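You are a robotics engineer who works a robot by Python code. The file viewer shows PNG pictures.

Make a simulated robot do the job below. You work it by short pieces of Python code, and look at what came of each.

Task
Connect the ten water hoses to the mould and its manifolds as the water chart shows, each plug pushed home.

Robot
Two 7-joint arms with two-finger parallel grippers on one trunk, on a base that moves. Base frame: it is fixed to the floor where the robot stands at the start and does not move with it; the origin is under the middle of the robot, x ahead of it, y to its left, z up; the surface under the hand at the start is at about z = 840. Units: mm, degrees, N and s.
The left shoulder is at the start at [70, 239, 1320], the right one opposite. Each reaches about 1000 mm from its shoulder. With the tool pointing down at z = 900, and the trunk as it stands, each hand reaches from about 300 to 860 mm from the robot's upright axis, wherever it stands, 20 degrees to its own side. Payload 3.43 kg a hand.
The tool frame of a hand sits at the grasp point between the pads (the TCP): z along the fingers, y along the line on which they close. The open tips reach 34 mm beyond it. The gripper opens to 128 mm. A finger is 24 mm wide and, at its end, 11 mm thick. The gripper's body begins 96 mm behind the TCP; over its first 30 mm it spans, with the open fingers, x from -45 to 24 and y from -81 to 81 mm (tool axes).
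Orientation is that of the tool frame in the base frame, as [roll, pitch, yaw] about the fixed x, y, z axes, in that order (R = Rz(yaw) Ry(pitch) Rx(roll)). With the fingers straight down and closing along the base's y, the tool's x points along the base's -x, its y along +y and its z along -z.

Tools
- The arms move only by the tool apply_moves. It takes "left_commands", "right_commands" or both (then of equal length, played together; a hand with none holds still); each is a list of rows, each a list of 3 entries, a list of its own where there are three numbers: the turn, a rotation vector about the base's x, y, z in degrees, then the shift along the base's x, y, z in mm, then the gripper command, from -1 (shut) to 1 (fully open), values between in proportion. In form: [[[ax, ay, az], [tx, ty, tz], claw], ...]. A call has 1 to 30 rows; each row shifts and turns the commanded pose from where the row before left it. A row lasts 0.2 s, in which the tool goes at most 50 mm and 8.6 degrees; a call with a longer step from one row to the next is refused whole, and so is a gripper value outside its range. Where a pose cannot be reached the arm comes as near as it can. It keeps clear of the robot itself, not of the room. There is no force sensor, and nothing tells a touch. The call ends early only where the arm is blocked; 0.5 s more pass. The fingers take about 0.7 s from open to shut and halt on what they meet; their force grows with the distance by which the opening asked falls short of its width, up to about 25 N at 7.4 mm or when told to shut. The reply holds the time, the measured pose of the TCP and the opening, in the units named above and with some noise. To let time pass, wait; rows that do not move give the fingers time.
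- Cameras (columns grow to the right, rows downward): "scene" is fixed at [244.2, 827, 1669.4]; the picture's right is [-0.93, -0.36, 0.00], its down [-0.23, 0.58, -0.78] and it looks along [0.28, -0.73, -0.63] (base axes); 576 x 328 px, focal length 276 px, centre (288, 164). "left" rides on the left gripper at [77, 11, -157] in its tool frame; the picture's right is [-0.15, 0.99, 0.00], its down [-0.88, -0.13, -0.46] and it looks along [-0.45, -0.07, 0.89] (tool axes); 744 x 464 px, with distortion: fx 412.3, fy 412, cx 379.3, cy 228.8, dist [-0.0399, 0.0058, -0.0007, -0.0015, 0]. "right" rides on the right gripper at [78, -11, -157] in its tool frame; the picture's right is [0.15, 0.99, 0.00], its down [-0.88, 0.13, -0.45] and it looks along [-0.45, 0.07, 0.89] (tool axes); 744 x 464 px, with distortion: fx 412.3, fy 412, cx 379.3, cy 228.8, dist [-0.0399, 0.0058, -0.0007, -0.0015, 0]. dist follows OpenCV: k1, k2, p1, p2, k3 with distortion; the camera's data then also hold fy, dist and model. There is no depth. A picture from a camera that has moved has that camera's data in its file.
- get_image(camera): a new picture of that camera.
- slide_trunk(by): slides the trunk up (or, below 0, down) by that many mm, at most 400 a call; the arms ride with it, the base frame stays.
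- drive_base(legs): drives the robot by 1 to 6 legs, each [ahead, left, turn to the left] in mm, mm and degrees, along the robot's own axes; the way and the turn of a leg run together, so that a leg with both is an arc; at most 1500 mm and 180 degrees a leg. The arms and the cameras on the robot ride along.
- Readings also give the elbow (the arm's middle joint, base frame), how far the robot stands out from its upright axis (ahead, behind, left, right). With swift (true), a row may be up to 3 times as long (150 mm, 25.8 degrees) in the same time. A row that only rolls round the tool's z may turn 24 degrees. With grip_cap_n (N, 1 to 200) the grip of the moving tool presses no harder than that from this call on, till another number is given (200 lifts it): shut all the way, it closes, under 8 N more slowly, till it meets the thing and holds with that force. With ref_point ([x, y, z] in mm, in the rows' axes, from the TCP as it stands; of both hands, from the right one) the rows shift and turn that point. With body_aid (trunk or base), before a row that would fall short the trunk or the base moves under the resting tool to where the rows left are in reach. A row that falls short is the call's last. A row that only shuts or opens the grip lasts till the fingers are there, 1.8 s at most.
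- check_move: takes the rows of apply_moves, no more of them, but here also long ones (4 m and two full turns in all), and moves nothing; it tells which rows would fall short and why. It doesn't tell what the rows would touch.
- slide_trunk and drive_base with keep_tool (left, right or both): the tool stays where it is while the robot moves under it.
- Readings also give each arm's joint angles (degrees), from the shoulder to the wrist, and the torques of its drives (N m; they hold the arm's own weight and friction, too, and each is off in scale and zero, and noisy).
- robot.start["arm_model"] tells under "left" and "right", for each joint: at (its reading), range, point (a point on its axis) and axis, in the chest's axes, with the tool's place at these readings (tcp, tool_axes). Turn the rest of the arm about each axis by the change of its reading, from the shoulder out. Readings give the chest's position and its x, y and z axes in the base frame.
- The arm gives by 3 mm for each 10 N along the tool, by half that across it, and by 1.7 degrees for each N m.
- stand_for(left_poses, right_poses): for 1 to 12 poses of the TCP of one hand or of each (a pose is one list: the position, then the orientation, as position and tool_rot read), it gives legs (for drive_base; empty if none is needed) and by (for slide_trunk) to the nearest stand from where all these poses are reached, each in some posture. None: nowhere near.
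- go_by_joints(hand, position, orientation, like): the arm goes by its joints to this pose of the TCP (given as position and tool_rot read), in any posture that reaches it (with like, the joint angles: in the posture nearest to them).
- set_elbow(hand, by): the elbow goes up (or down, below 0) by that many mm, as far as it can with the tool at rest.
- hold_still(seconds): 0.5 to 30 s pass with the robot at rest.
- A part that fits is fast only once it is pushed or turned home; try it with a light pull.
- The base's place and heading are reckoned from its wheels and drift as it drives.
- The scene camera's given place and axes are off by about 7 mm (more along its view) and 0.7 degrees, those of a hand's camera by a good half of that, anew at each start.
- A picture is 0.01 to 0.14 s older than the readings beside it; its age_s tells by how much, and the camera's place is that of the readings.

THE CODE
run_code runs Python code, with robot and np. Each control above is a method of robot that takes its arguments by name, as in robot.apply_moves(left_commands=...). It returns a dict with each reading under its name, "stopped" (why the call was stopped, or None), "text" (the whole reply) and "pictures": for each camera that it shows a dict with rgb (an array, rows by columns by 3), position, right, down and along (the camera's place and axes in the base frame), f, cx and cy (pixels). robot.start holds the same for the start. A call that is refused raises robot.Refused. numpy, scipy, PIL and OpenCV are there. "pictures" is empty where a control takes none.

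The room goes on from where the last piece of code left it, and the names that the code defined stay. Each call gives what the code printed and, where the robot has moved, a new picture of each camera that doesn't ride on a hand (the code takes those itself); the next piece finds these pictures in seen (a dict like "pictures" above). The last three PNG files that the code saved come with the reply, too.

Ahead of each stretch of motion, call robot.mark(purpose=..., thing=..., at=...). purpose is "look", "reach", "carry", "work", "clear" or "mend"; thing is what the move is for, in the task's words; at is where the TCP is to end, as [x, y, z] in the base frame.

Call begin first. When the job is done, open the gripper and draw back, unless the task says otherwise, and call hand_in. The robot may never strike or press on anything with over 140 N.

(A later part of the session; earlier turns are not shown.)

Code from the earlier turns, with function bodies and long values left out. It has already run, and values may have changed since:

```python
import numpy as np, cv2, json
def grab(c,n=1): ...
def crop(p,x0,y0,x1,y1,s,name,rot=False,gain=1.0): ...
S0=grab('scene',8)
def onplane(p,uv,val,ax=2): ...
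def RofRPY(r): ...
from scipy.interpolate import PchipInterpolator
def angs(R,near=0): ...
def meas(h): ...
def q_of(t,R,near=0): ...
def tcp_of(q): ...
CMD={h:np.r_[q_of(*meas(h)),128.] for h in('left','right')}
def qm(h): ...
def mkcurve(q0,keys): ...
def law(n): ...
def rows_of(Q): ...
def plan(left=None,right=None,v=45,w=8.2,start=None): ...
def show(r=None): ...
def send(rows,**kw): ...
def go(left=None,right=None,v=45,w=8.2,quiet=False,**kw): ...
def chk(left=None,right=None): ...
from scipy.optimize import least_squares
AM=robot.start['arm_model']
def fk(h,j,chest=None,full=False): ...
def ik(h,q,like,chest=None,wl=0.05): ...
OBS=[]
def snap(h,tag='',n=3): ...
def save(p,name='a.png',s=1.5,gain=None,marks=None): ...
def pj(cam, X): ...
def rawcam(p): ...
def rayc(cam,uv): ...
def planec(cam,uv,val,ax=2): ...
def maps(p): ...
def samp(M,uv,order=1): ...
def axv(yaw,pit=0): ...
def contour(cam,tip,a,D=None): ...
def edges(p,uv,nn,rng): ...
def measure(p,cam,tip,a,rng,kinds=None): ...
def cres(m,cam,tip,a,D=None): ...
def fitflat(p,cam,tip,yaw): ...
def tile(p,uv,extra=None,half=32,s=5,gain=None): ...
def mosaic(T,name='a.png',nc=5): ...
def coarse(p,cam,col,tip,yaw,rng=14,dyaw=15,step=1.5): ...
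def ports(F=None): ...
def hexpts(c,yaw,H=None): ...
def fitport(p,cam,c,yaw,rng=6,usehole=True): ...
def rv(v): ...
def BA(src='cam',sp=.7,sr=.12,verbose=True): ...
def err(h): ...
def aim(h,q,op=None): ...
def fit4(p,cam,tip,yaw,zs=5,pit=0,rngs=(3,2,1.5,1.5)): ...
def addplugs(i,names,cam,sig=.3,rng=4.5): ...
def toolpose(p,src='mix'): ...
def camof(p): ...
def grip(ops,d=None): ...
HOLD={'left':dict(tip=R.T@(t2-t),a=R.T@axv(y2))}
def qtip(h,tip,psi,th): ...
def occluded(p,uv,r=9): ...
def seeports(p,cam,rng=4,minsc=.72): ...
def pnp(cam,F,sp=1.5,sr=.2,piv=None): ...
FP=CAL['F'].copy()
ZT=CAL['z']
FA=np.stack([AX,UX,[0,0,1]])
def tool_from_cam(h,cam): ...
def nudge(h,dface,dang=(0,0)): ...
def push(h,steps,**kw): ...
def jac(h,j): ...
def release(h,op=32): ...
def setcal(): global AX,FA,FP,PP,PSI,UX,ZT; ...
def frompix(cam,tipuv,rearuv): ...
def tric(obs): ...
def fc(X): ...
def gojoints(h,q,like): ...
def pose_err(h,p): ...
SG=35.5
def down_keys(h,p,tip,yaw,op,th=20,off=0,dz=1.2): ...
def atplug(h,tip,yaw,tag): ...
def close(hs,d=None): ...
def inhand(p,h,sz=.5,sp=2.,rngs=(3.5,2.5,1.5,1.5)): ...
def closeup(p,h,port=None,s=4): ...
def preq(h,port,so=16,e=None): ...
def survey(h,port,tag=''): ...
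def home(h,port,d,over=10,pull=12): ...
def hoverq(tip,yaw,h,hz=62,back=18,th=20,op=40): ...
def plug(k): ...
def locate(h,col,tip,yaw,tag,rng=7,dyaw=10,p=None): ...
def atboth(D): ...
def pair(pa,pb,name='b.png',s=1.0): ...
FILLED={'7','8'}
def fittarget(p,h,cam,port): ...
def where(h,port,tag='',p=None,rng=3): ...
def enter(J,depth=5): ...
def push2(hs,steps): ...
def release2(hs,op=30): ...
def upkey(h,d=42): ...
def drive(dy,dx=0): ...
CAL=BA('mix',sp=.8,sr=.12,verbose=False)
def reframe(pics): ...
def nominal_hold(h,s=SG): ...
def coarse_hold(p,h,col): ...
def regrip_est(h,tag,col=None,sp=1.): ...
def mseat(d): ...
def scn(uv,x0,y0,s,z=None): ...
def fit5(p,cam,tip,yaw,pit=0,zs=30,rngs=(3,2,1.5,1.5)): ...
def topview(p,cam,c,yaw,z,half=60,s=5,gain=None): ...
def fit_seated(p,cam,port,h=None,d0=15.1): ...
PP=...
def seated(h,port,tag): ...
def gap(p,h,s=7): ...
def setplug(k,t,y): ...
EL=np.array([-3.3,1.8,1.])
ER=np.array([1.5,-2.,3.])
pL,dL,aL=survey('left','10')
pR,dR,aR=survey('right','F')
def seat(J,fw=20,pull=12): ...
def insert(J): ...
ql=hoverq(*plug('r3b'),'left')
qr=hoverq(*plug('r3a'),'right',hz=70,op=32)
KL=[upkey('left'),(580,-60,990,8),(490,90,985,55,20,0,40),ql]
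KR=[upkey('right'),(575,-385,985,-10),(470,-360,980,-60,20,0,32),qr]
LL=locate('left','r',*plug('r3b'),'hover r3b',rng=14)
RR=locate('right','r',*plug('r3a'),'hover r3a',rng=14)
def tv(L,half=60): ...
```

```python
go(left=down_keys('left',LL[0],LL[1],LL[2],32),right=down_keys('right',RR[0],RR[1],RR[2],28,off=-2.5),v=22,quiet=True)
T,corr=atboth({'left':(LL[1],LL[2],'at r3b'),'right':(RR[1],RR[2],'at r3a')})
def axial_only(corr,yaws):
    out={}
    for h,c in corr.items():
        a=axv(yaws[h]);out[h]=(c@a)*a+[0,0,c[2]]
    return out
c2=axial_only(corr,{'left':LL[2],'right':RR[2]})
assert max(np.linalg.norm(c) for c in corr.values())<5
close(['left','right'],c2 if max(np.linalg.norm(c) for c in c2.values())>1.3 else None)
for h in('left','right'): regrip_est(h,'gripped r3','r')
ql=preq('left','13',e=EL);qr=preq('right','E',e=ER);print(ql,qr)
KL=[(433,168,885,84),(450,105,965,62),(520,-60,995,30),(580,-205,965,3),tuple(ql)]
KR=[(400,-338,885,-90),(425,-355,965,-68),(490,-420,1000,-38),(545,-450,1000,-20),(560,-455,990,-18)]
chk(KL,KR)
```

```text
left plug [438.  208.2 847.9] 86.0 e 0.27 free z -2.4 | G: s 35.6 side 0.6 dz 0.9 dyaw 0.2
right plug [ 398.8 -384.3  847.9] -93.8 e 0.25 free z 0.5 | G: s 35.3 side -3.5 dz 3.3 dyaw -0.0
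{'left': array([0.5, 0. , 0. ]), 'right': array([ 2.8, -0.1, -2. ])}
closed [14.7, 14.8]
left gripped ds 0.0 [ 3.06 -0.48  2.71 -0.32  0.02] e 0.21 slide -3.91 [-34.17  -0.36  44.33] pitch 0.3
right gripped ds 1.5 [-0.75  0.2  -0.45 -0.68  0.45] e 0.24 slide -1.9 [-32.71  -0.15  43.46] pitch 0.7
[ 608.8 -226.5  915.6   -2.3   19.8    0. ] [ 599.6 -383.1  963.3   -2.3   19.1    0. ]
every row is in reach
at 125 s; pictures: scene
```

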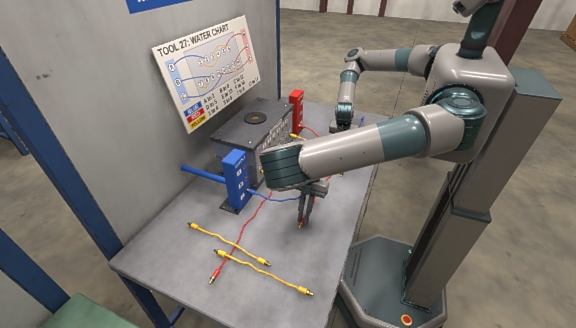

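```python
for h,sl in(('left',-3.91),('right',-1.9)):
    he=CAL['HE'][h];dv=HOLD[h]['tip']-SG*HOLD[h]['a']-he[0];HOLD[h]['tip']=HOLD[h]['tip']+.3*sl*dv/np.linalg.norm(dv)
def regrip_est(h,tag,col=None,sp=1.):
    p=snap(h,tag);t,R=toolpose(p);he=CAL['HE'][h]
    ds=coarse_hold(p,h,col) if col else 0
    (tp,a),x,m=inhand(p,h,sz=.7,sp=sp)
    pit=np.arcsin((R@a)[2]);zg=ZT+(max(-20.5*np.sin(pit),12.5*np.sin(pit)) if abs(pit)>.03 else 0)
    g=tp-SG*a;dv=g-he[0];dv/=np.linalg.norm(dv);sl=(zg-(t+R@g)[2])/(R@dv)[2]
    HOLD[h]=dict(tip=tp+dv*sl*.85,a=a)
    with np.printoptions(precision=2): print(h,'gripped ds',ds,x,'e',round(m['e'],2),'slide',round(sl,2),HOLD[h]['tip'],'pitch',round(np.degrees(pit),1))
    return p
def fill(q0,keys):
    K=[np.array(q0,float)]
    for k in keys:
        k=list(k);K.append(np.array([K[-1][i] if (i>=len(k) or k[i] is None) else k[i] for i in range(7)],float))
    return np.array(K)
def segs(K):
    d=np.diff(K,axis=0);return np.maximum(np.maximum(np.linalg.norm(d[:,:3],axis=1)/45,np.linalg.norm(d[:,3:6],axis=1)/8),0.05)
def curves(left,right):
    K={h:fill(CMD[h],k) for h,k in(('left',left),('right',right)) if k};S={h:segs(k) for h,k in K.items()}
    if len(K)==2 and len(S['left'])==len(S['right']): S={h:np.maximum(S['left'],S['right']) for h in K}
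    return {h:(PchipInterpolator(np.r_[0,np.cumsum(S[h])]/S[h].sum(),K[h],axis=0),K[h][-1]) for h in K}
def plan(left=None,right=None,v=45,w=8.2):
    C=curves(left,right)
    for n in range(1,200):
        u=law(n); out={h:rows_of(c[0](u)) for h,c in C.items()}
        if all(o[1]<=v and o[2]<=w for o in out.values()): break
    return {h:o[0] for h,o in out.items()},{h:c[1] for h,c in C.items()}
def hullpts(q,h):
    t,R=tcp_of(q);w=max(q[6],15)/2;sy=1 if h=='left' else -1
    P=[(x,y,z) for x in(-45,-10,24) for y in(-81,-40,0,40,81) for z in(-96,-126)]+[(x,s*(w+th),z) for x in(-12,12) for s in(-1,1) for z,th in((34,11),(0,15),(-45,20))]
    P+=[(77+x,sy*11+y,-165+z) for x in(-22,25) for y in(-28,28) for z in(-22,22)]+[(58*np.cos(a),58*np.sin(a),z) for a in np.arange(8)*np.pi/4 for z in(-170,-230,-290)]
    return np.array(P)@R.T+t
BOX=[('mould',(0,260),(-200,200),1059),('blue',(0,45),(252,330),1075),('red',(0,45),(-330,-252),1075)]
def audit(left=None,right=None):
    C=curves(left,right);u=np.linspace(0,1,60);Q={h:(C[h][0](u) if h in C else np.tile(CMD[h],(60,1))) for h in CMD}
    dm=[];dr=[];db={}
    for a,b in zip(Q['left'],Q['right']):
        A,B=hullpts(a,'left'),hullpts(b,'right');dm.append(np.linalg.norm(A[:,None]-B[None],axis=2).min())
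        dr.append(np.linalg.norm((a[:3]-12*axv(a[3]))-(b[:3]-12*axv(b[3]))))
        for h,P in(('left',A),('right',B)):
            F=(P-[FP[0],FP[1],0])@FA.T
            for nme,xr,yr,zt in BOX:
                d=np.linalg.norm(np.c_[np.maximum(0,np.maximum(xr[0]-F[:,0],F[:,0]-xr[1])),np.maximum(0,np.maximum(yr[0]-F[:,1],F[:,1]-yr[1])),np.maximum(0,F[:,2]-zt)],axis=1).min()
                db[h]=min(db.get(h,(1e9,'')),(round(d),nme))
    print('hands min',round(min(dm)),'at',np.argmin(dm),'| rear-rear',np.round(dr[::6]+[dr[-1]]).astype(int).tolist(),'max',round(max(dr)),'| fixtures',db)
audit(KL,KR)
robot.mark(purpose='carry',thing='red hose to 13 and E',at=tcp_of(ql)[0].tolist())
go(left=KL,right=KR,quiet=True)
pL,dL,aL=survey('left','13');pr=snap('right','wait E')
pair(pL,pr);mosaic([closeup(pL,'left','13',3)])
```

```text
hands min 60 at 55 | rear-rear [496, 479, 460, 435, 409, 381, 348, 307, 265, 242, 242] max 496 | fixtures {'left': (37, 'mould'), 'right': (72, 'red')}
inhand [0.42 0.19 0.01 1.22 0.35] e 0.17 n 33 [-33.83  -0.32  44.12]
left 13 tip(ax,left,up) [-18.33  -0.56   0.47] ang [-0.51 -1.37] ['9', 'E', '13'] pnp [-0.23  0.57 -0.06] 0.01 target [-0.03, 0.0] n18
at 129 s; pictures: scene, b.png, a.png
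```

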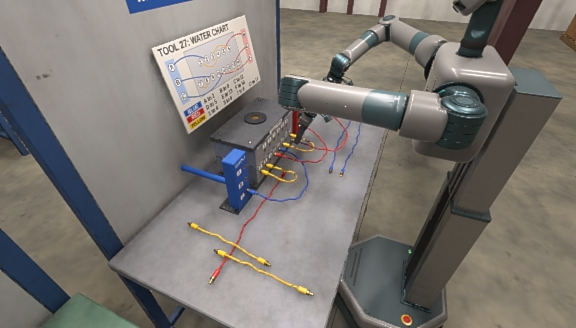

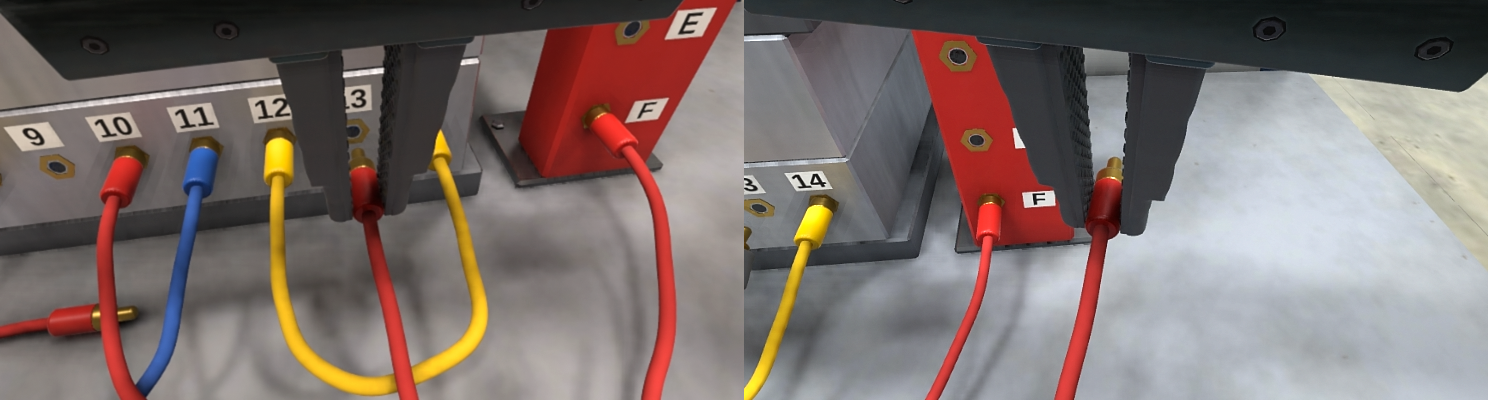

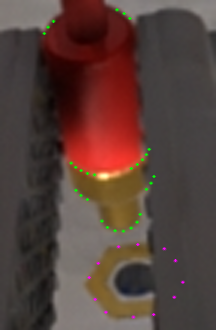

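```python
ok=insert({'left':('13',dL,aL)})
```

```text
left 13 tip(ax,left,up) [ 4.38 -0.09 -0.14] ang [-0.03 -0.46] ['9', 'E', '13'] pnp [-0.59  0.1  -0.25] 0.06 target [0.33, -0.08] n6
 t 132.3 left err [-13.5   1.4   2.5] open 14.8 tq45 [-8.66, -3.17]
left 13 tip(ax,left,up) [15.89 -0.11 -0.77] ang [-0.2  -1.67] ['3', '9', 'E'] pnp [-0.55 -0.52 -0.44] 0.03 
   plug itself: depth 15.65 yaw -0.0 pitch 0.0 e 0.26 | by hand 14.97
 t 133.2 left err [-2.1  1.4  0.7] open 14.8 tq45 [-2.19, 0.09]
left 13 tip(ax,left,up) [16.11 -0.15 -0.44] ang [-0.05 -0.16] ['3', '9', 'E'] pnp [-0.28  0.34  0.13] 0.1 
   plug itself: depth 15.22 yaw 0.4 pitch 0.3 e 0.13 | by hand 15.58
ok True
at 133 s; pictures: scene, a.png
```

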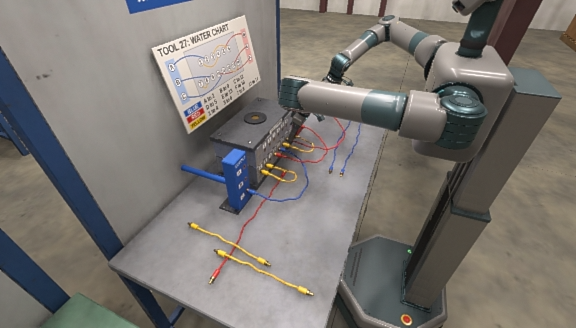

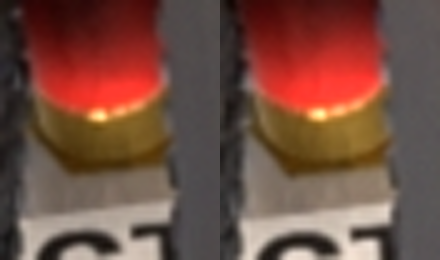

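```python
robot.mark(purpose='carry',thing='red hose plug to E',at=tcp_of(qr)[0].tolist())
release2(['left'])
qr=preq('right','E',e=ER);c=CMD['right']
KL=[upkey('left',50),(570,-160,1015,8),(480,-80,1010,45,20,0,40)];KR=[tuple(c[:3]+[1,1,0]),(578,-420,980,-10),tuple(qr)]
audit(KL,KR);go(left=KL,right=KR,quiet=True)
pR,dR,aR=survey('right','E')
ok=insert({'right':('E',dR,aR)})
S=grab('scene',4);crop(S,240,100,380,210,7,'b.png')
```

```text
hands min 54 at 9 | rear-rear [250, 237, 232, 242, 257, 268, 279, 291, 302, 312, 320] max 320 | fixtures {'left': (6, 'mould'), 'right': (40, 'red')}
inhand [-0.9  -0.16  0.02  3.49 -0.16] e 0.25 n 36 [-30.88  -0.24  44.67]
right E tip(ax,left,up) [-16.82   0.25  -2.79] ang [-0.21 -3.55] ['5', '6', 'E'] pnp [-1.05 -1.11  1.03] 0.19 target [1.07, 0.25] n16
right E tip(ax,left,up) [ 3.22 -0.02  0.69] ang [ 0.22 -0.19] ['6', 'E'] pnp [-2.1  -0.72 -0.16] 0.04 target [1.08, 0.65] n5
 t 140.0 right err [-6.9 -1.8  3. ] open 14.6 tq45 [-6.67, -4.08]
right E tip(ax,left,up) [15.39 -0.01  0.18] ang [ 0.08 -1.27] ['6', 'D'] pnp [-1.24 -0.03  0.  ] 0.02 
   plug itself: depth 15.55 yaw -0.2 pitch -1.4 e 0.23 | by hand 15.61
 t 140.9 right err [ 4.  -2.3  4.1] open 14.5 tq45 [1.72, 0.04]
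right E tip(ax,left,up) [15.28 -0.06  0.64] ang [ 0.25 -0.  ] ['6', 'D'] pnp [-0.72 -0.21  0.15] 0.01 
   plug itself: depth 15.55 yaw -0.1 pitch 0.0 e 0.25 | by hand 16.04
ok True
at 141 s; pictures: scene, a.png, b.png
```

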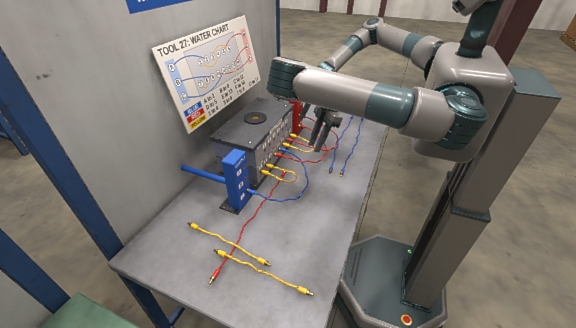

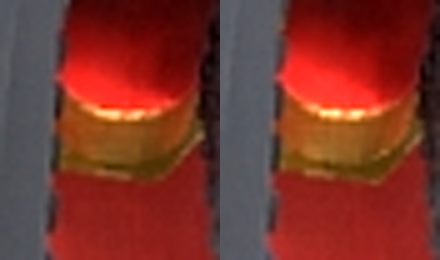

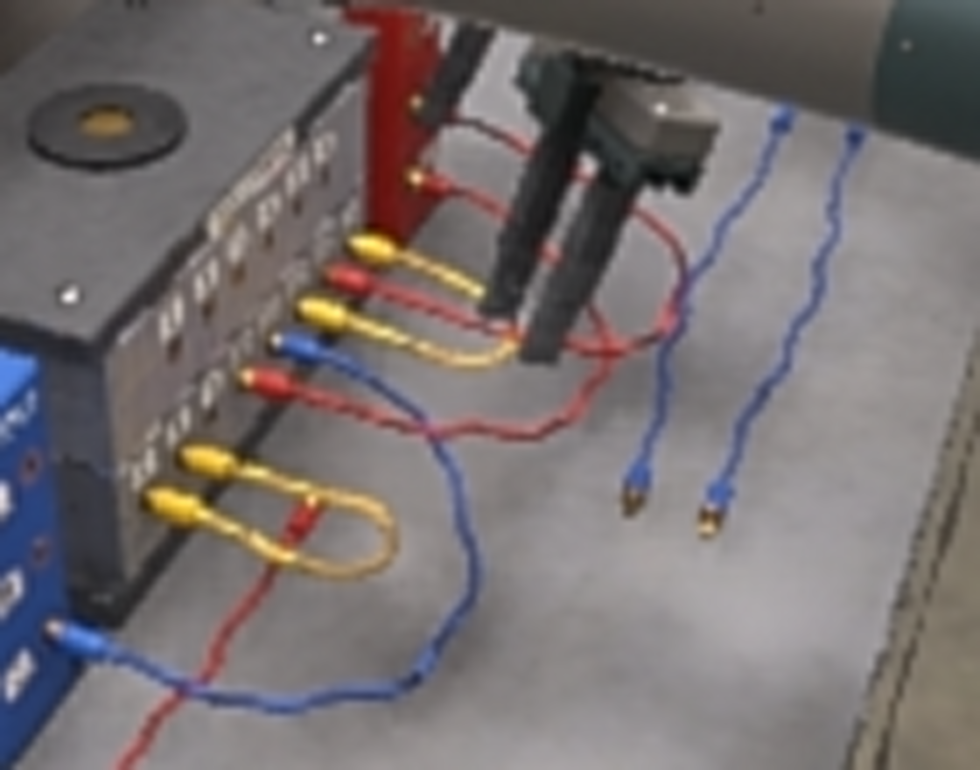

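```python
robot.mark(purpose='clear',thing='red plug in E',at=[590,-400,1040])
release2(['right'])
ql=hoverq(*plug('b2b'),'left',hz=65,op=36);qr=hoverq(*plug('b2a'),'right')
robot.mark(purpose='reach',thing='blue hose for B to 9, both plugs',at=tcp_of(np.r_[plug('b2b')[0]-SG*axv(ql[3]),ql[3],20,0])[0].tolist())
c=CMD['left']
KL=[tuple(c[:3]+[-3,-2,0]),(455,-110,1000,62),(420,-165,975,88),ql];KR=[upkey('right'),(570,-450,1020,-22),(450,-610,975,-78,20,0,40),qr]
audit(KL,KR);chk(KL,KR)
go(left=KL,right=KR,quiet=True)
LL=locate('left','b',*plug('b2b'),'hover b2b',rng=14);RR=locate('right','b',*plug('b2a'),'hover b2a',rng=14)
mosaic([LL[3],tv(LL),RR[3]])
```

```text
hands min 79 at 33 | rear-rear [333, 320, 332, 347, 359, 371, 385, 400, 419, 441, 462] max 462 | fixtures {'left': (151, 'mould'), 'right': (10, 'red')}
every row is in reach
left hover b2b [ 410.5 -131.3  847.9] 94.3 score 1.92 e 0.11 moved [2.2 0.6]
right hover b2a [ 415.9 -725.   847.9] -91.7 score 1.98 e 0.14 moved [ 1.5 -0.8]
at 145 s; pictures: scene, a.png
```

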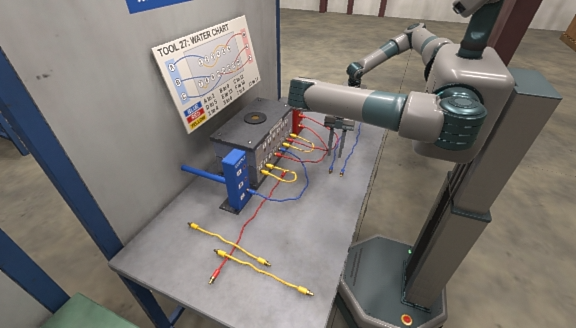

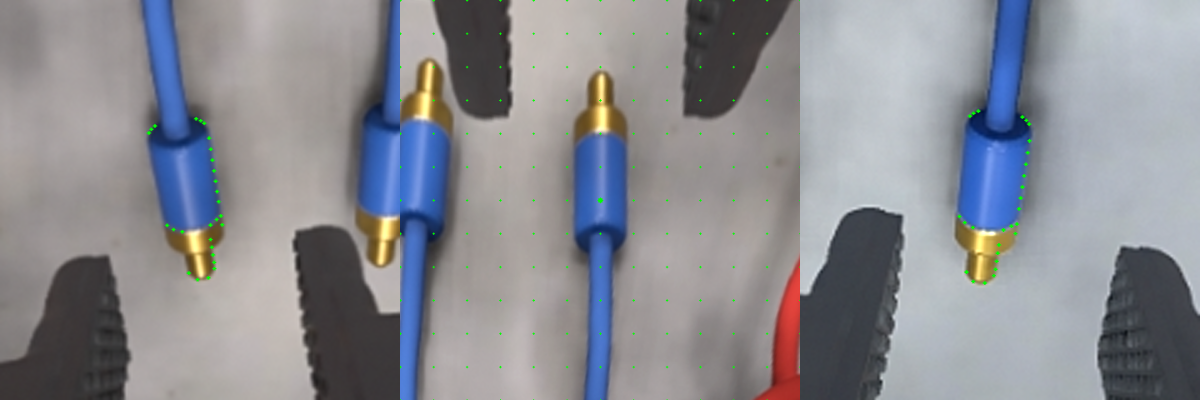

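```python
def pickboth(LL,RR,tag,col,opl=32,opr=32,offl=0,offr=0):
    K={};D={}
    if LL: K['left']=down_keys('left',LL[0],LL[1],LL[2],opl,off=offl);D['left']=(LL[1],LL[2],'at '+tag)
    if RR: K['right']=down_keys('right',RR[0],RR[1],RR[2],opr,off=offr,dz=.4);D['right']=(RR[1],RR[2],'at '+tag)
    go(**K,v=22,quiet=True)
    T,corr=atboth(D);c2=axial_only(corr,{h:D[h][1] for h in D})
    assert max(np.linalg.norm(c) for c in corr.values())<6
    close(list(D),c2 if max(np.linalg.norm(c) for c in c2.values())>1.3 else None)
    return [closeup(regrip_est(h,'gripped '+tag,col),h,None,3) for h in D]
T=pickboth(LL,RR,'b2','b')
ql=preq('left','B',e=EL);qr=preq('right','9',e=ER);print(ql,qr)
KL=[(398,-172,880,92),(385,-150,975,68),(470,20,1025,35),(585,140,1000,4),tuple(ql)]
KR=[(402,-680,880,-90),(392,-625,975,-68),(462,-355,1020,-38),(572,-75,965,-7),tuple(qr)]
audit(KL,KR);chk(KL,KR);mosaic(T)
```

```text
left plug [ 409.5 -131.2  847.9] 94.3 e 0.16 free z -0.3 | G: s 35.9 side -0.7 dz 1.1 dyaw -0.0
right plug [ 416.5 -724.9  847.9] -91.7 e 0.22 free z 0.8 | G: s 35.2 side -1.6 dz 2.2 dyaw -0.1
{'left': array([-0.6,  0.2, -0.2]), 'right': array([ 1.3,  0.2, -1.3])}
closed [14.7, 14.7]
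left gripped ds 0.0 [-0.36 -0.26 -0.01 -0.58 -0.08] e 0.12 slide -1.08 [-32.72  -0.16  42.06] pitch 0.6
right gripped ds 1.5 [-0.75  0.19 -0.12 -0.83  0.73] e 0.17 slide -1.8 [-32.61  -0.36  42.42] pitch 0.8
[626.4 152.5 963.6  -2.3  19.6   0. ] [613.1 -47.2 912.6  -2.3  19.3   0. ]
hands min 42 at 57 | rear-rear [497, 473, 454, 430, 404, 374, 336, 289, 245, 216, 207] max 497 | fixtures {'left': (35, 'blue'), 'right': (40, 'mould')}
right hand would fall short: row 4 (row 4: joint 4 at its end (1 is at the shoulder); short by 52.0 mm and 5.0 degrees; the last pose is in reach with the trunk moved by -250.0 mm; with body_aid the robot looks for a place from which the rows are in reach)
at 148 s; pictures: scene, a.png
```

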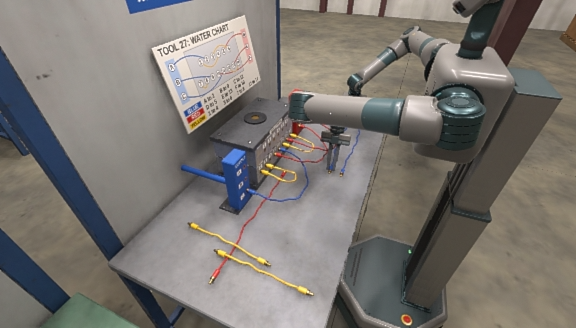

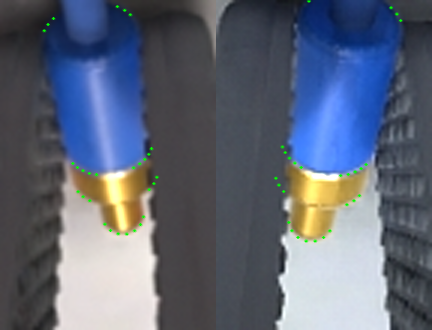

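```python
KL=[(398,-172,880,92),(410,-150,960,68),(520,20,1010,35),(592,140,995,4),tuple(ql)]
KR=[(402,-680,880,-90),(420,-625,955,-68),(520,-355,1005,-38),(580,-75,962,-7),tuple(qr)]
audit(KL,KR);r=chk(KL,KR);assert 'every row is in reach' in r['text']
robot.mark(purpose='carry',thing='blue hose to B and 9',at=tcp_of(ql)[0].tolist())
go(left=KL,right=KR)
pL,dL,aL=survey('left','B');pR,dR,aR=survey('right','9')
pair(pL,pR);mosaic([closeup(pL,'left','B',3),closeup(pR,'right','9',3)])
```

```text
hands min 43 at 57 | rear-rear [497, 473, 455, 432, 408, 380, 344, 297, 249, 217, 207] max 497 | fixtures {'left': (35, 'blue'), 'right': (40, 'mould')}
every row is in reach
t 153.6 stopped None
  left G [621.9 153.4 964.5  -2.   19.8   0. ] err [-4.5  1.   0.9  0.3  0.2  0. ] open 14.5 j [103, 46, -124, 116, -115, 57, -104] elb [383, 420, 1368]
  right G [614.6 -46.7 914.2  -2.3  19.2   0.5] err [ 1.5  0.6  1.6 -0.  -0.1  0.5] open 14.6 j [87, 6, -109, 96, -116, 73, -80] elb [494, -366, 1283]
inhand [-1.16  0.08  0.03  2.09  0.18] e 0.21 n 32 [-31.16  -0.19  42.91]
left B tip(ax,left,up) [-18.29  -0.73  -1.24] ang [ 0.15 -1.91] ['1', '2', '9', 'B'] pnp [-0.27  0.    0.21] 0.05 target [-0.14, 0.17] n17
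inhand [-1.09 -0.16  0.03  0.84 -0.32] e 0.15 n 36 [-31.41  -0.3   42.58]
right 9 tip(ax,left,up) [-17.24   2.21  -2.54] ang [-0.41 -0.95] ['9'] pnp [ 0.02 -0.28  0.01] 0.0 target [0.28, -0.04] n11
at 154 s; pictures: scene, b.png, a.png
```

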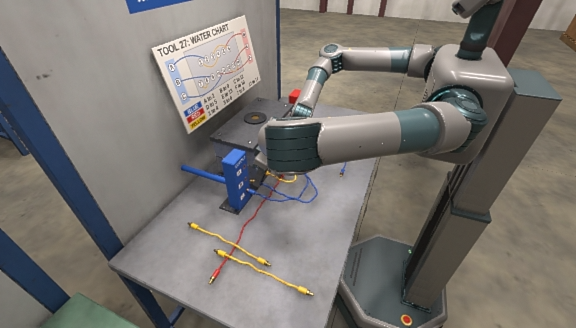

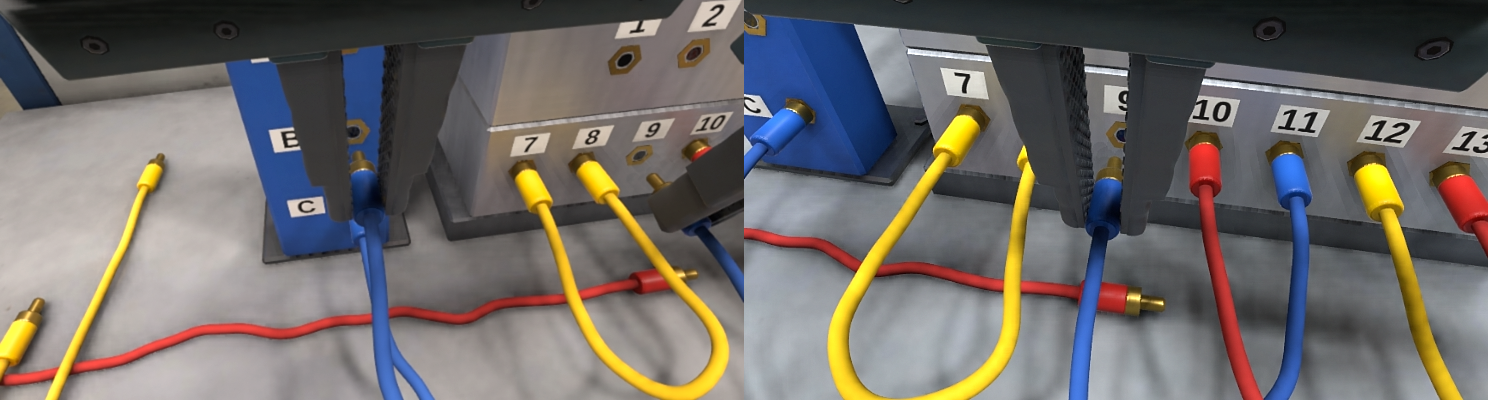

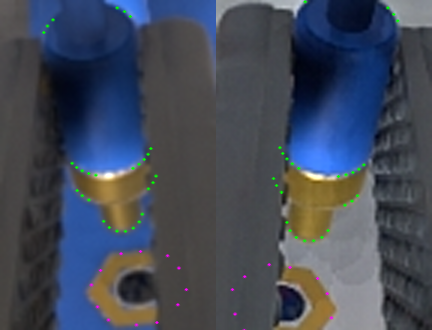

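```python
t,R=tool_from_cam('right',pR['cam']);tp=t+R@HOLD['right']['tip'];a=R@HOLD['right']['a'];dv=tp-pR['cam'][0];dv/=np.linalg.norm(dv)
s_=0
for rng in(3,2,1.5):
    m=measure(pL,pL['cam'],tp+s_*dv,a,rng,kinds=(2,3));s=least_squares(lambda x:cres(m,pL['cam'],tp+x[0]*dv,a),[s_],loss='cauchy',f_scale=.4);s_=s.x[0]
print('slide along ray',s_,np.median(np.abs(s.fun)),FA@(tp+s_*dv-PP['9']))
mosaic([tile(pL,pj(pL['cam'],contour(pL['cam'],tp+s_*dv,a)[0][18:33]),None,half=25,s=6,gain=1.5)],'b.png')
if abs(s_)<3: dR=FA@(tp+.7*s_*dv-PP['9']);HOLD['right']['tip']=R.T@(tp+.7*s_*dv-t)
ok=insert({'left':('B',dL,aL),'right':('9',dR,aR)})
```

```text
slide along ray 0.243758239137823 0.06022509663869386 [-17.1   2.2  -2.7]
left B tip(ax,left,up) [ 4.54 -0.02  0.12] ang [ 0.01 -0.74] ['1', '2', '9', 'B'] pnp [-0.29 -0.43 -0.52] 0.12 target [-0.06, 0.59] n6
right 9 tip(ax,left,up) [ 4.18 -0.2   0.23] ang [ 0.24 -0.33] ['9'] pnp [-0.37 -0.19 -0.41] 0.01 target [0.17, 0.75] n6
 t 156.7 left err [-13.9   0.7   2.2] open 14.6 tq45 [-7.17, -2.84]
 t 156.7 right err [-8.   0.4  1.2] open 14.5 tq45 [-7.04, -4.05]
left B tip(ax,left,up) [15.18 -0.02 -0.39] ang [ 0.03 -1.95] ['1', 'A'] pnp [-0.15 -0.04  0.01] 0.03 
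   plug itself: depth 14.75 yaw 0.3 pitch 0.4 e 0.16 | by hand 14.72
right 9 tip(ax,left,up) [16.01  0.07 -0.42] ang [ 0.26 -0.98] [] pnp [0. 0. 0.] 0 
   plug itself: depth 15.00 yaw 0.8 pitch -1.0 e 0.14 | by hand 15.51
 t 157.5 left err [-1.9  0.6  1.8] open 14.6 tq45 [-2.92, -0.64]
 t 157.5 right err [4.2 0.3 0.9] open 14.5 tq45 [0.59, 0.02]
left B tip(ax,left,up) [15.38 -0.07 -0.27] ang [ 0.07 -1.12] ['1', 'A'] pnp [0.28 0.05 0.31] 0.03 
   plug itself: depth 14.05 yaw 1.1 pitch -0.3 e 0.17 | by hand 15.06
right 9 tip(ax,left,up) [16.48  0.54 -0.06] ang [ 0.34 -0.08] [] pnp [0. 0. 0.] 0 
   plug itself: depth 15.41 yaw -0.6 pitch -0.0 e 0.28 | by hand 16.41
ok True
at 158 s; pictures: scene, b.png, a.png
```

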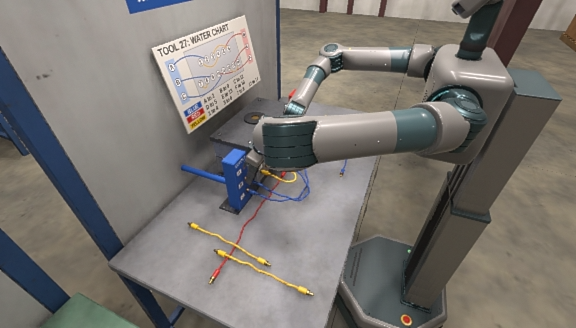

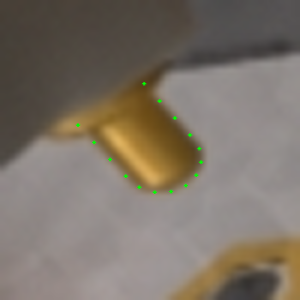

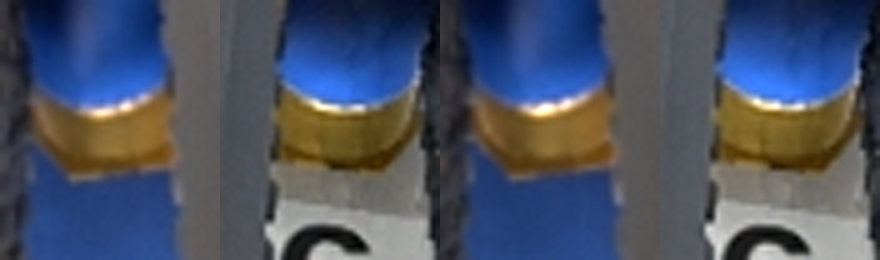

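```python
T=[gap(OBS[-4],'left'),gap(OBS[-2],'left')]
push2(['left'],[5,6,5]);p,x1,m1=seated('left','B','home B b');T.append(gap(p,'left'))
push2(['left'],[-8,-8.5]);p,x2,m2=seated('left','B','pull B b');T.append(gap(p,'left'))
mosaic(T)
```

```text
t 158.6 left err [-16.1   1.1   2.5] open 14.7 tq45 [-9.59, -3.76]
left B tip(ax,left,up) [17.12 -0.05 -0.57] ang [-0.05 -2.58] ['1', 'A'] pnp [-0.4   0.11 -0.23] 0.02 
   plug itself: depth 14.96 yaw 0.4 pitch 0.7 e 0.36 | by hand 16.45
 t 159.3 left err [0.8 2.  1.5] open 14.6 tq45 [-0.37, 0.42]
left B tip(ax,left,up) [17.04 -0.01 -0.21] ang [ 0.05 -0.66] ['1', 'A'] pnp [-0.74 -0.79 -0.17] 0.02 
   plug itself: depth 15.75 yaw 1.1 pitch 7.8 e 0.18 | by hand 16.79
at 159 s; pictures: scene, a.png
```

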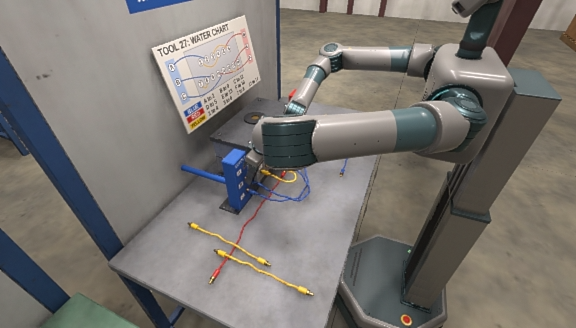

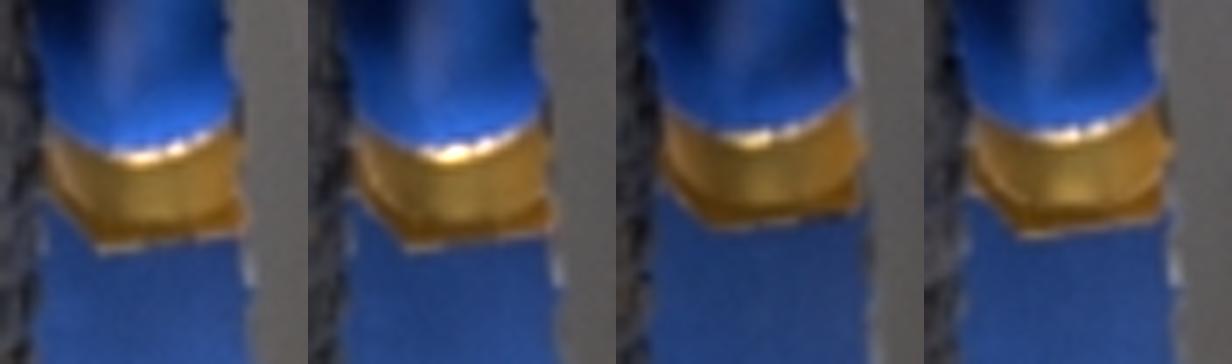

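```python
robot.mark(purpose='clear',thing='blue plugs in B and 9',at=[610,150,1040])
release2(['left','right'])
ql=hoverq(*plug('b3b'),'left',hz=65,op=36);qr=hoverq(*plug('b3a'),'right')
robot.mark(purpose='reach',thing='blue hose for A to 2, both plugs',at=tcp_of(np.r_[plug('b3b')[0]-SG*axv(ql[3]),ql[3],20,0])[0].tolist())
KL=[upkey('left'),(590,135,1025,5),(500,10,1010,40),(385,-140,965,82,20,0,36),ql];KR=[upkey('right'),(590,-85,1000,-8),(520,-360,1010,-40),(390,-620,960,-83,20,0,40),qr]
audit(KL,KR);r=chk(KL,KR);assert 'every row is in reach' in r['text']
go(left=KL,right=KR,quiet=True)
LL=locate('left','b',*plug('b3b'),'hover b3b',rng=14);RR=locate('right','b',*plug('b3a'),'hover b3a',rng=14)
mosaic([LL[3],RR[3]])
```

```text
hands min 42 at 7 | rear-rear [209, 211, 234, 272, 315, 353, 386, 416, 442, 458, 462] max 462 | fixtures {'left': (4, 'blue'), 'right': (10, 'mould')}
every row is in reach
left hover b3b [ 358.6 -131.9  847.9] 89.3 score 1.97 e 0.17 moved [-0.4 -0.4]
right hover b3a [ 353.  -725.5  847.9] -90.7 score 2.0 e 0.14 moved [ 0.4 -1.4]
at 166 s; pictures: scene, a.png
```

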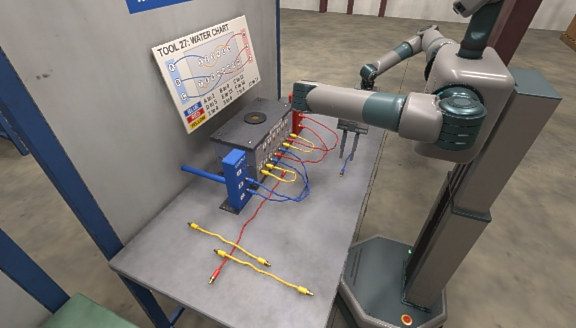

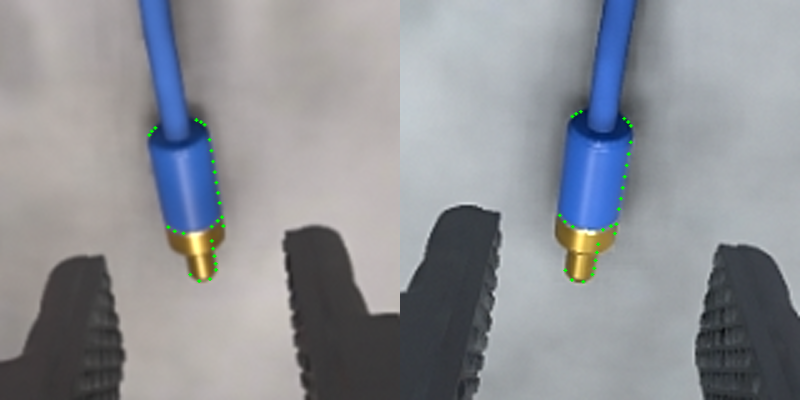

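```python
T=pickboth(LL,RR,'b3','b')
EL=np.array([-4,1.2,1.]);ER=np.array([1.5,0,2.5])
ql=preq('left','A',e=EL);qr=preq('right','2',e=ER);print(ql,qr)
KL=[(362,-172,882,87),(410,-150,975,66),(520,20,1050,35),(590,140,1050,4),tuple(ql)]
KR=[(362,-680,882,-88),(425,-620,970,-66),(525,-355,1040,-38),(578,-75,1030,-7),tuple(qr)]
audit(KL,KR);r=chk(KL,KR);assert 'every row is in reach' in r['text']
robot.mark(purpose='carry',thing='blue hose to A and 2',at=tcp_of(ql)[0].tolist())
go(left=KL,right=KR,quiet=True)
pL,dL,aL=survey('left','A');pR,dR,aR=survey('right','2')
pair(pL,pR);mosaic([closeup(pL,'left','A',3),closeup(pR,'right','2',3)])
```

```text
left plug [ 359.1 -131.8  847.9] 89.5 e 0.09 free z -0.5 | G: s 34.8 side 0.4 dz 0.3 dyaw -0.4
right plug [ 353.7 -725.5  847.9] -90.7 e 0.17 free z 0.8 | G: s 33.4 side -1.0 dz 2.1 dyaw 0.0
{'left': array([ 0.3, -0.5,  0.6]), 'right': array([ 0.9,  1.7, -1.2])}
closed [14.4, 14.8]
left gripped ds 0.5 [ 0.08 -0.12  0.09  0.62  0.15] e 0.12 slide 0.19 [-33.16  -0.23  42.83] pitch -0.6
right gripped ds 2.0 [-0.4   0.24 -0.13 -1.01  1.  ] e 0.16 slide -2.43 [-31.69  -0.51  41.3 ] pitch 1.0
[ 626.4  153.2 1023.7   -2.3   20.4    0. ] [614.4 -49.1 992.5  -2.3  18.9   0. ]
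hands min 42 at 58 | rear-rear [497, 472, 448, 425, 404, 379, 346, 299, 251, 216, 205] max 497 | fixtures {'left': (35, 'blue'), 'right': (38, 'mould')}
every row is in reach
inhand [-0.15 -0.03 -0.02 -0.1   0.41] e 0.19 n 34 [-33.04  -0.51  42.7 ]
left A tip(ax,left,up) [-13.96  -0.73  -0.54] ang [-0.31 -0.07] ['1', '2', '3', 'A'] pnp [-0.63 -0.28 -0.34] 0.14 target [-0.05, 0.43] n17
inhand [-0.03 -0.03  0.01  0.71 -0.15] e 0.07 n 36 [-31.51  -0.45  41.71]
right 2 tip(ax,left,up) [-14.41  -1.96  -1.66] ang [-0.96 -0.53] ['3', '4', '5', '6', '2'] pnp [-0.02  1.14 -0.06] 0.13 target [0.08, -0.02] n20
at 174 s; pictures: scene, b.png, a.png
```

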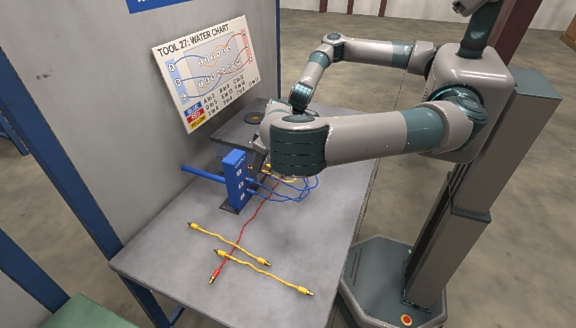

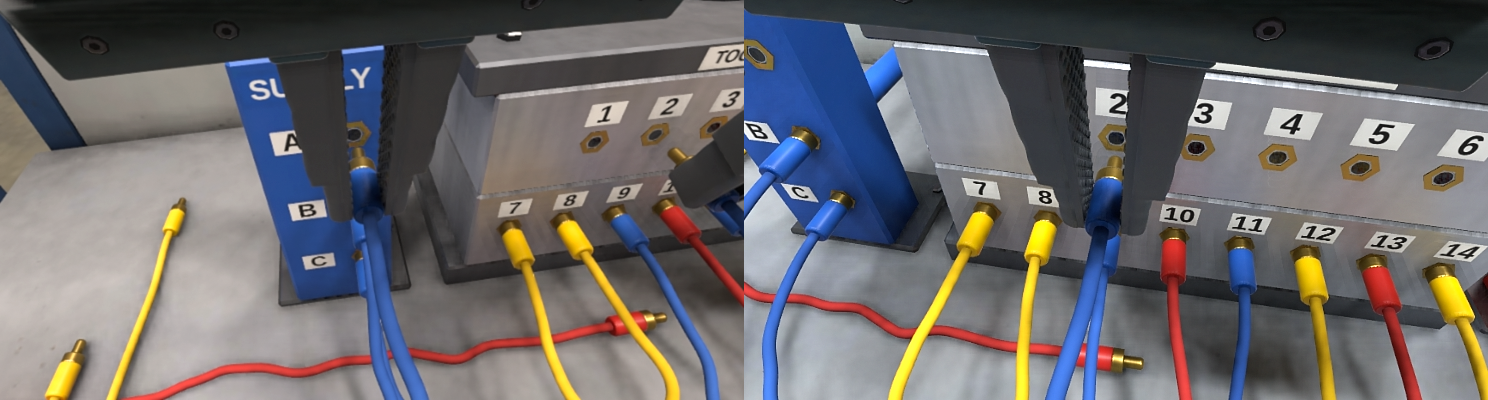

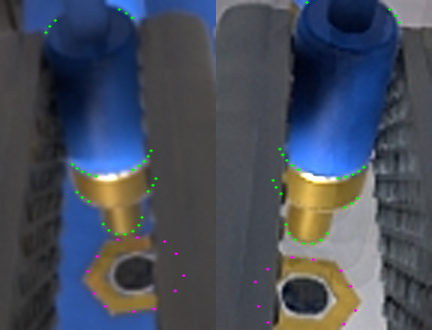

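```python
def seat(J,fw=20,pull={'left':14,'right':11.5}):
    hs=list(J);T=[];push2(hs,[{h:(fw+(.7 if h=='left' else 0))*x for h in hs} for x in(.2,.3,.3,.2)]);D={}
    for h in hs:
        p,x,m=seated(h,J[h][0],'home '+J[h][0]);D[h]=(x,m);T.append(gap(p,h,5))
    if min(max(v) for v in D.values())<14.6: print('NOT HOME',D);return T,False
    push2(hs,[{h:-pull[h]/2 for h in hs}]*2);ok=True
    for h in hs:
        p,x,m=seated(h,J[h][0],'pull '+J[h][0]);T.append(gap(p,h,5))
        if D[h][1]-m>.5: print('MOVED',h);ok=False
        else: FILLED.add(J[h][0])
    return T,ok
ok=insert({'left':('A',dL,aL),'right':('2',dR,aR)})
```

```text
left A tip(ax,left,up) [ 2.82 -0.15  0.21] ang [-0.5  -0.16] ['1', 'A'] pnp [ 0.09  0.8  -0.03] 0.04 target [-0.29, 0.4] n7
right 2 tip(ax,left,up) [ 2.98 -0.34  0.77] ang [ 0.17 -0.34] ['3', '4', '5', '6', '2'] pnp [-0.48 -0.01  0.12] 0.08 target [-0.05, 0.14] n8
 t 176.7 left err [-12.8   0.6   2.7] open 14.7 tq45 [-7.34, -2.91]
 t 176.7 right err [-6.2 -1.6  1.7] open 14.8 tq45 [-6.1, -4.07]
left A tip(ax,left,up) [14.57 -0.44  0.32] ang [-0.46 -1.24] ['1'] pnp [-0.31  0.14 -0.4 ] 0.01 
   plug itself: depth 15.69 yaw 0.4 pitch -0.3 e 0.16 | by hand 14.95
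right 2 tip(ax,left,up) [15.17 -0.12  0.02] ang [ 0.26 -1.28] ['3', '4', '5'] pnp [-0.62 -0.7   0.09] 0.04 
   plug itself: depth 15.74 yaw 0.7 pitch -0.6 e 0.15 | by hand 15.20
 t 177.6 left err [1.5 1.3 1.5] open 14.7 tq45 [-0.12, 0.39]
 t 177.6 right err [ 5.  -1.9  1.5] open 14.8 tq45 [1.28, 0.25]
left A tip(ax,left,up) [13.8  -0.08  0.92] ang [-0.43  0.16] ['1'] pnp [-0.57 -0.24 -0.26] 0.01 
   plug itself: depth 14.75 yaw -0.6 pitch -0.4 e 0.13 | by hand 14.89
right 2 tip(ax,left,up) [15.41 -0.21 -0.11] ang [ 0.05 -0.17] ['3', '4', '5'] pnp [ 0.09 -0.29  0.24] 0.09 
   plug itself: depth 15.45 yaw 0.8 pitch 0.0 e 0.23 | by hand 15.27
ok True
at 178 s; pictures: scene, a.png
```

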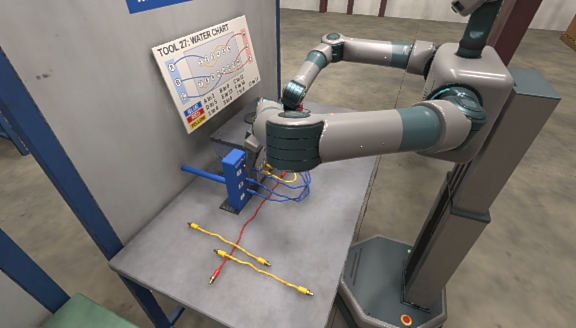

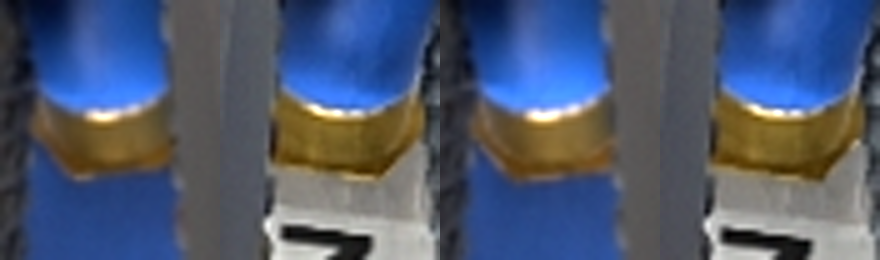

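```python
robot.mark(purpose='clear',thing='blue plugs in A and 2',at=[580,170,1120])
release2(['left','right'])
go(left=[upkey('left'),(590,175,1095,0,14)],right=[upkey('right'),(580,-70,1090,-12,14)],quiet=True)
pl=snap('left','after A');pr=snap('right','after 2')
def margin(h,q,by,dz,like):
    j,e,el=ik(h,q,like,chest=np.array([4,by,1318+dz]),wl=.03);rg=np.array(AM[h]['range']);m=np.minimum(j-rg[:,0],rg[:,1]-j)
    return ('X%d'%e if e>2 else '%d(j%d)'%(m.min(),m.argmin()+1))
lk=[90,25,-112,105,-105,85,-60]
Q=[('left',(651,406,849,-7,5,0)),('right',(350,426,849,-182,5,0)),('left',(805,348,849,-10,5,0)),('right',(513,380,849,-184,5,0)),('left',(645,-7,995,-2,5,0)),('left',(641,-95,995,-2,5,0)),('right',(640,-139,995,-2,5,0)),('right',(500,-290,1010,-65,5,0)),('left',(640,-183,995,-2,20,0)),('right',(630,-387,1024,-2,20,0))]
for dz in(0,-150):
    for by in(50,150,250,330):
        print(dz,by,[margin(h,q,by,dz,lk[:6]+[(-90+q[3] if h=='left' else -80-q[3])]) for h,q in Q])
pair(pl,pr)
```

```text
0 50 ['27(j7)', 'X59', '0(j7)', 'X40', '29(j2)', '17(j2)', '38(j6)', '21(j4)', '7(j2)', '36(j4)']
0 150 ['38(j3)', '1(j2)', '9(j7)', '6(j2)', '15(j2)', '0(j2)', '39(j6)', '26(j4)', 'X38', '21(j7)']
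0 250 ['39(j3)', '14(j2)', '12(j7)', '21(j2)', 'X6', 'X66', '33(j7)', '33(j6)', 'X114', '2(j7)']
0 330 ['40(j3)', '24(j2)', 'X3', '31(j2)', 'X61', 'X124', '22(j7)', '33(j6)', 'X177', 'X32']
-150 50 ['27(j7)', 'X64', '6(j7)', 'X31', '25(j6)', '17(j2)', '25(j6)', '18(j6)', '7(j2)', '33(j7)']
-150 150 ['39(j6)', '1(j2)', '15(j7)', '9(j2)', '15(j2)', '0(j2)', '25(j6)', '15(j6)', 'X38', '17(j7)']
-150 250 ['38(j6)', '14(j2)', '20(j7)', '23(j2)', 'X8', 'X67', '24(j6)', '13(j6)', 'X114', '1(j7)']
-150 330 ['37(j6)', '24(j2)', '20(j7)', '32(j6)', 'X63', 'X124', '21(j7)', '13(j6)', 'X176', 'X38']
at 180 s; pictures: scene, b.png
```

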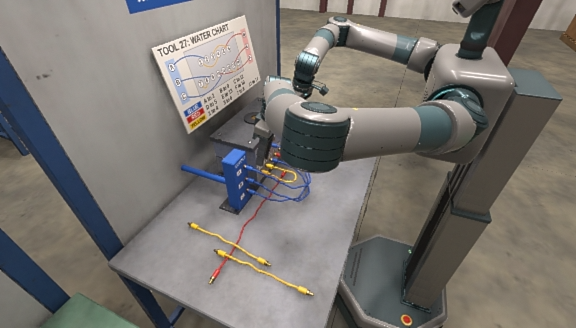

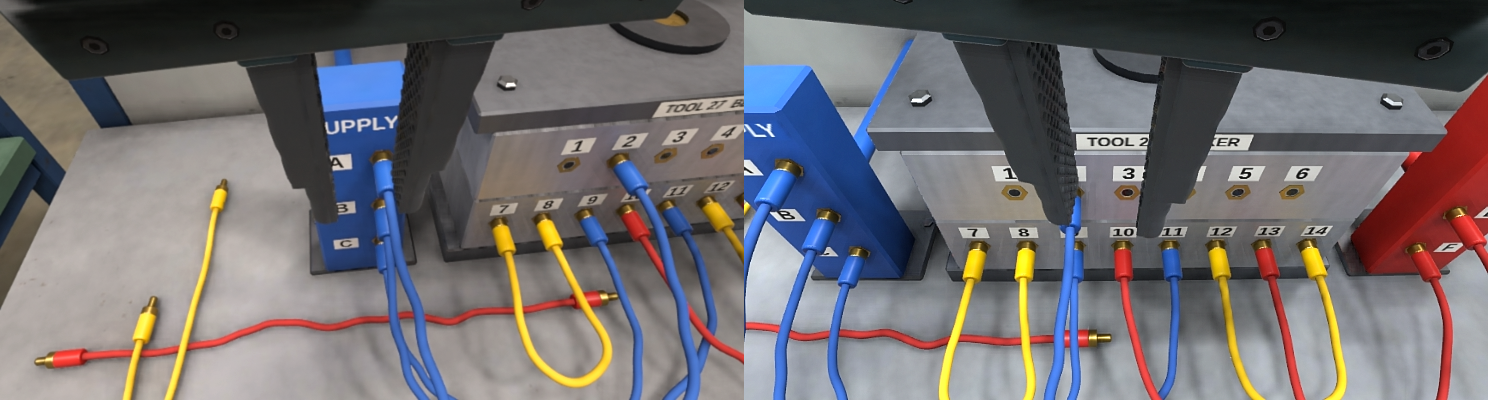

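```python
print('base outline at start',onplane(S0,np.array([[1130,745],[1040,785],[1015,870],[1060,980]])/3,130))
print('bench corners',onplane(S0,np.array([[328,795],[975,980],[1150,425],[690,980]])/3,840))
print('rear-left leg',onplane(S0,np.array([[400,850],[500,980]])/3,500))
for k in('y3b','y4b','r1b'):
    r_=locate('left',k[0],*plug(k),k,rng=14,p=pl)
    x,m,e=fit5(pl,camof(pl),r_[1],r_[2],zs=2);print('   ',x,e)
S=grab('scene',4);crop(S,100,190,420,328,4,'a.png')
```

```text
base outline at start [[  88.2 -354.3  130. ]
 [ 249.  -189.8  130. ]
 [ 256.4    4.2  130. ]
 [ 140.7  164.9  130. ]]
bench corners [[ 973.9  573.8  840. ]
 [ 261.6  498.6  840. ]
 [ 210.9 -495.   840. ]
 [ 506.8  593.6  840. ]]
rear-left leg [[1101.1  498.2  500. ]
 [ 844.9  587.1  500. ]]
left y3b [830.1 335.8 847.9] -8.9 score 1.84 e 0.22 moved [-1.4 -0.9]
    [839.9 339.9 836.4  -8.8  -0.6] 0.14406796508239728
left y4b [675.8 399.7 847.9] -7.2 score 1.75 e 0.15 moved [-0.7 -1.1]
    [675.7 400.5 846.3  -5.2  -3.8] 0.09023846505145047
left r1b [620.6 509.  847.9] 88.7 score 1.95 e 0.12 moved [-0.8 -0.5]
    [621.8 511.5 844.9  89.    0.9] 0.09185010827396276
at 180 s; pictures: a.png
```

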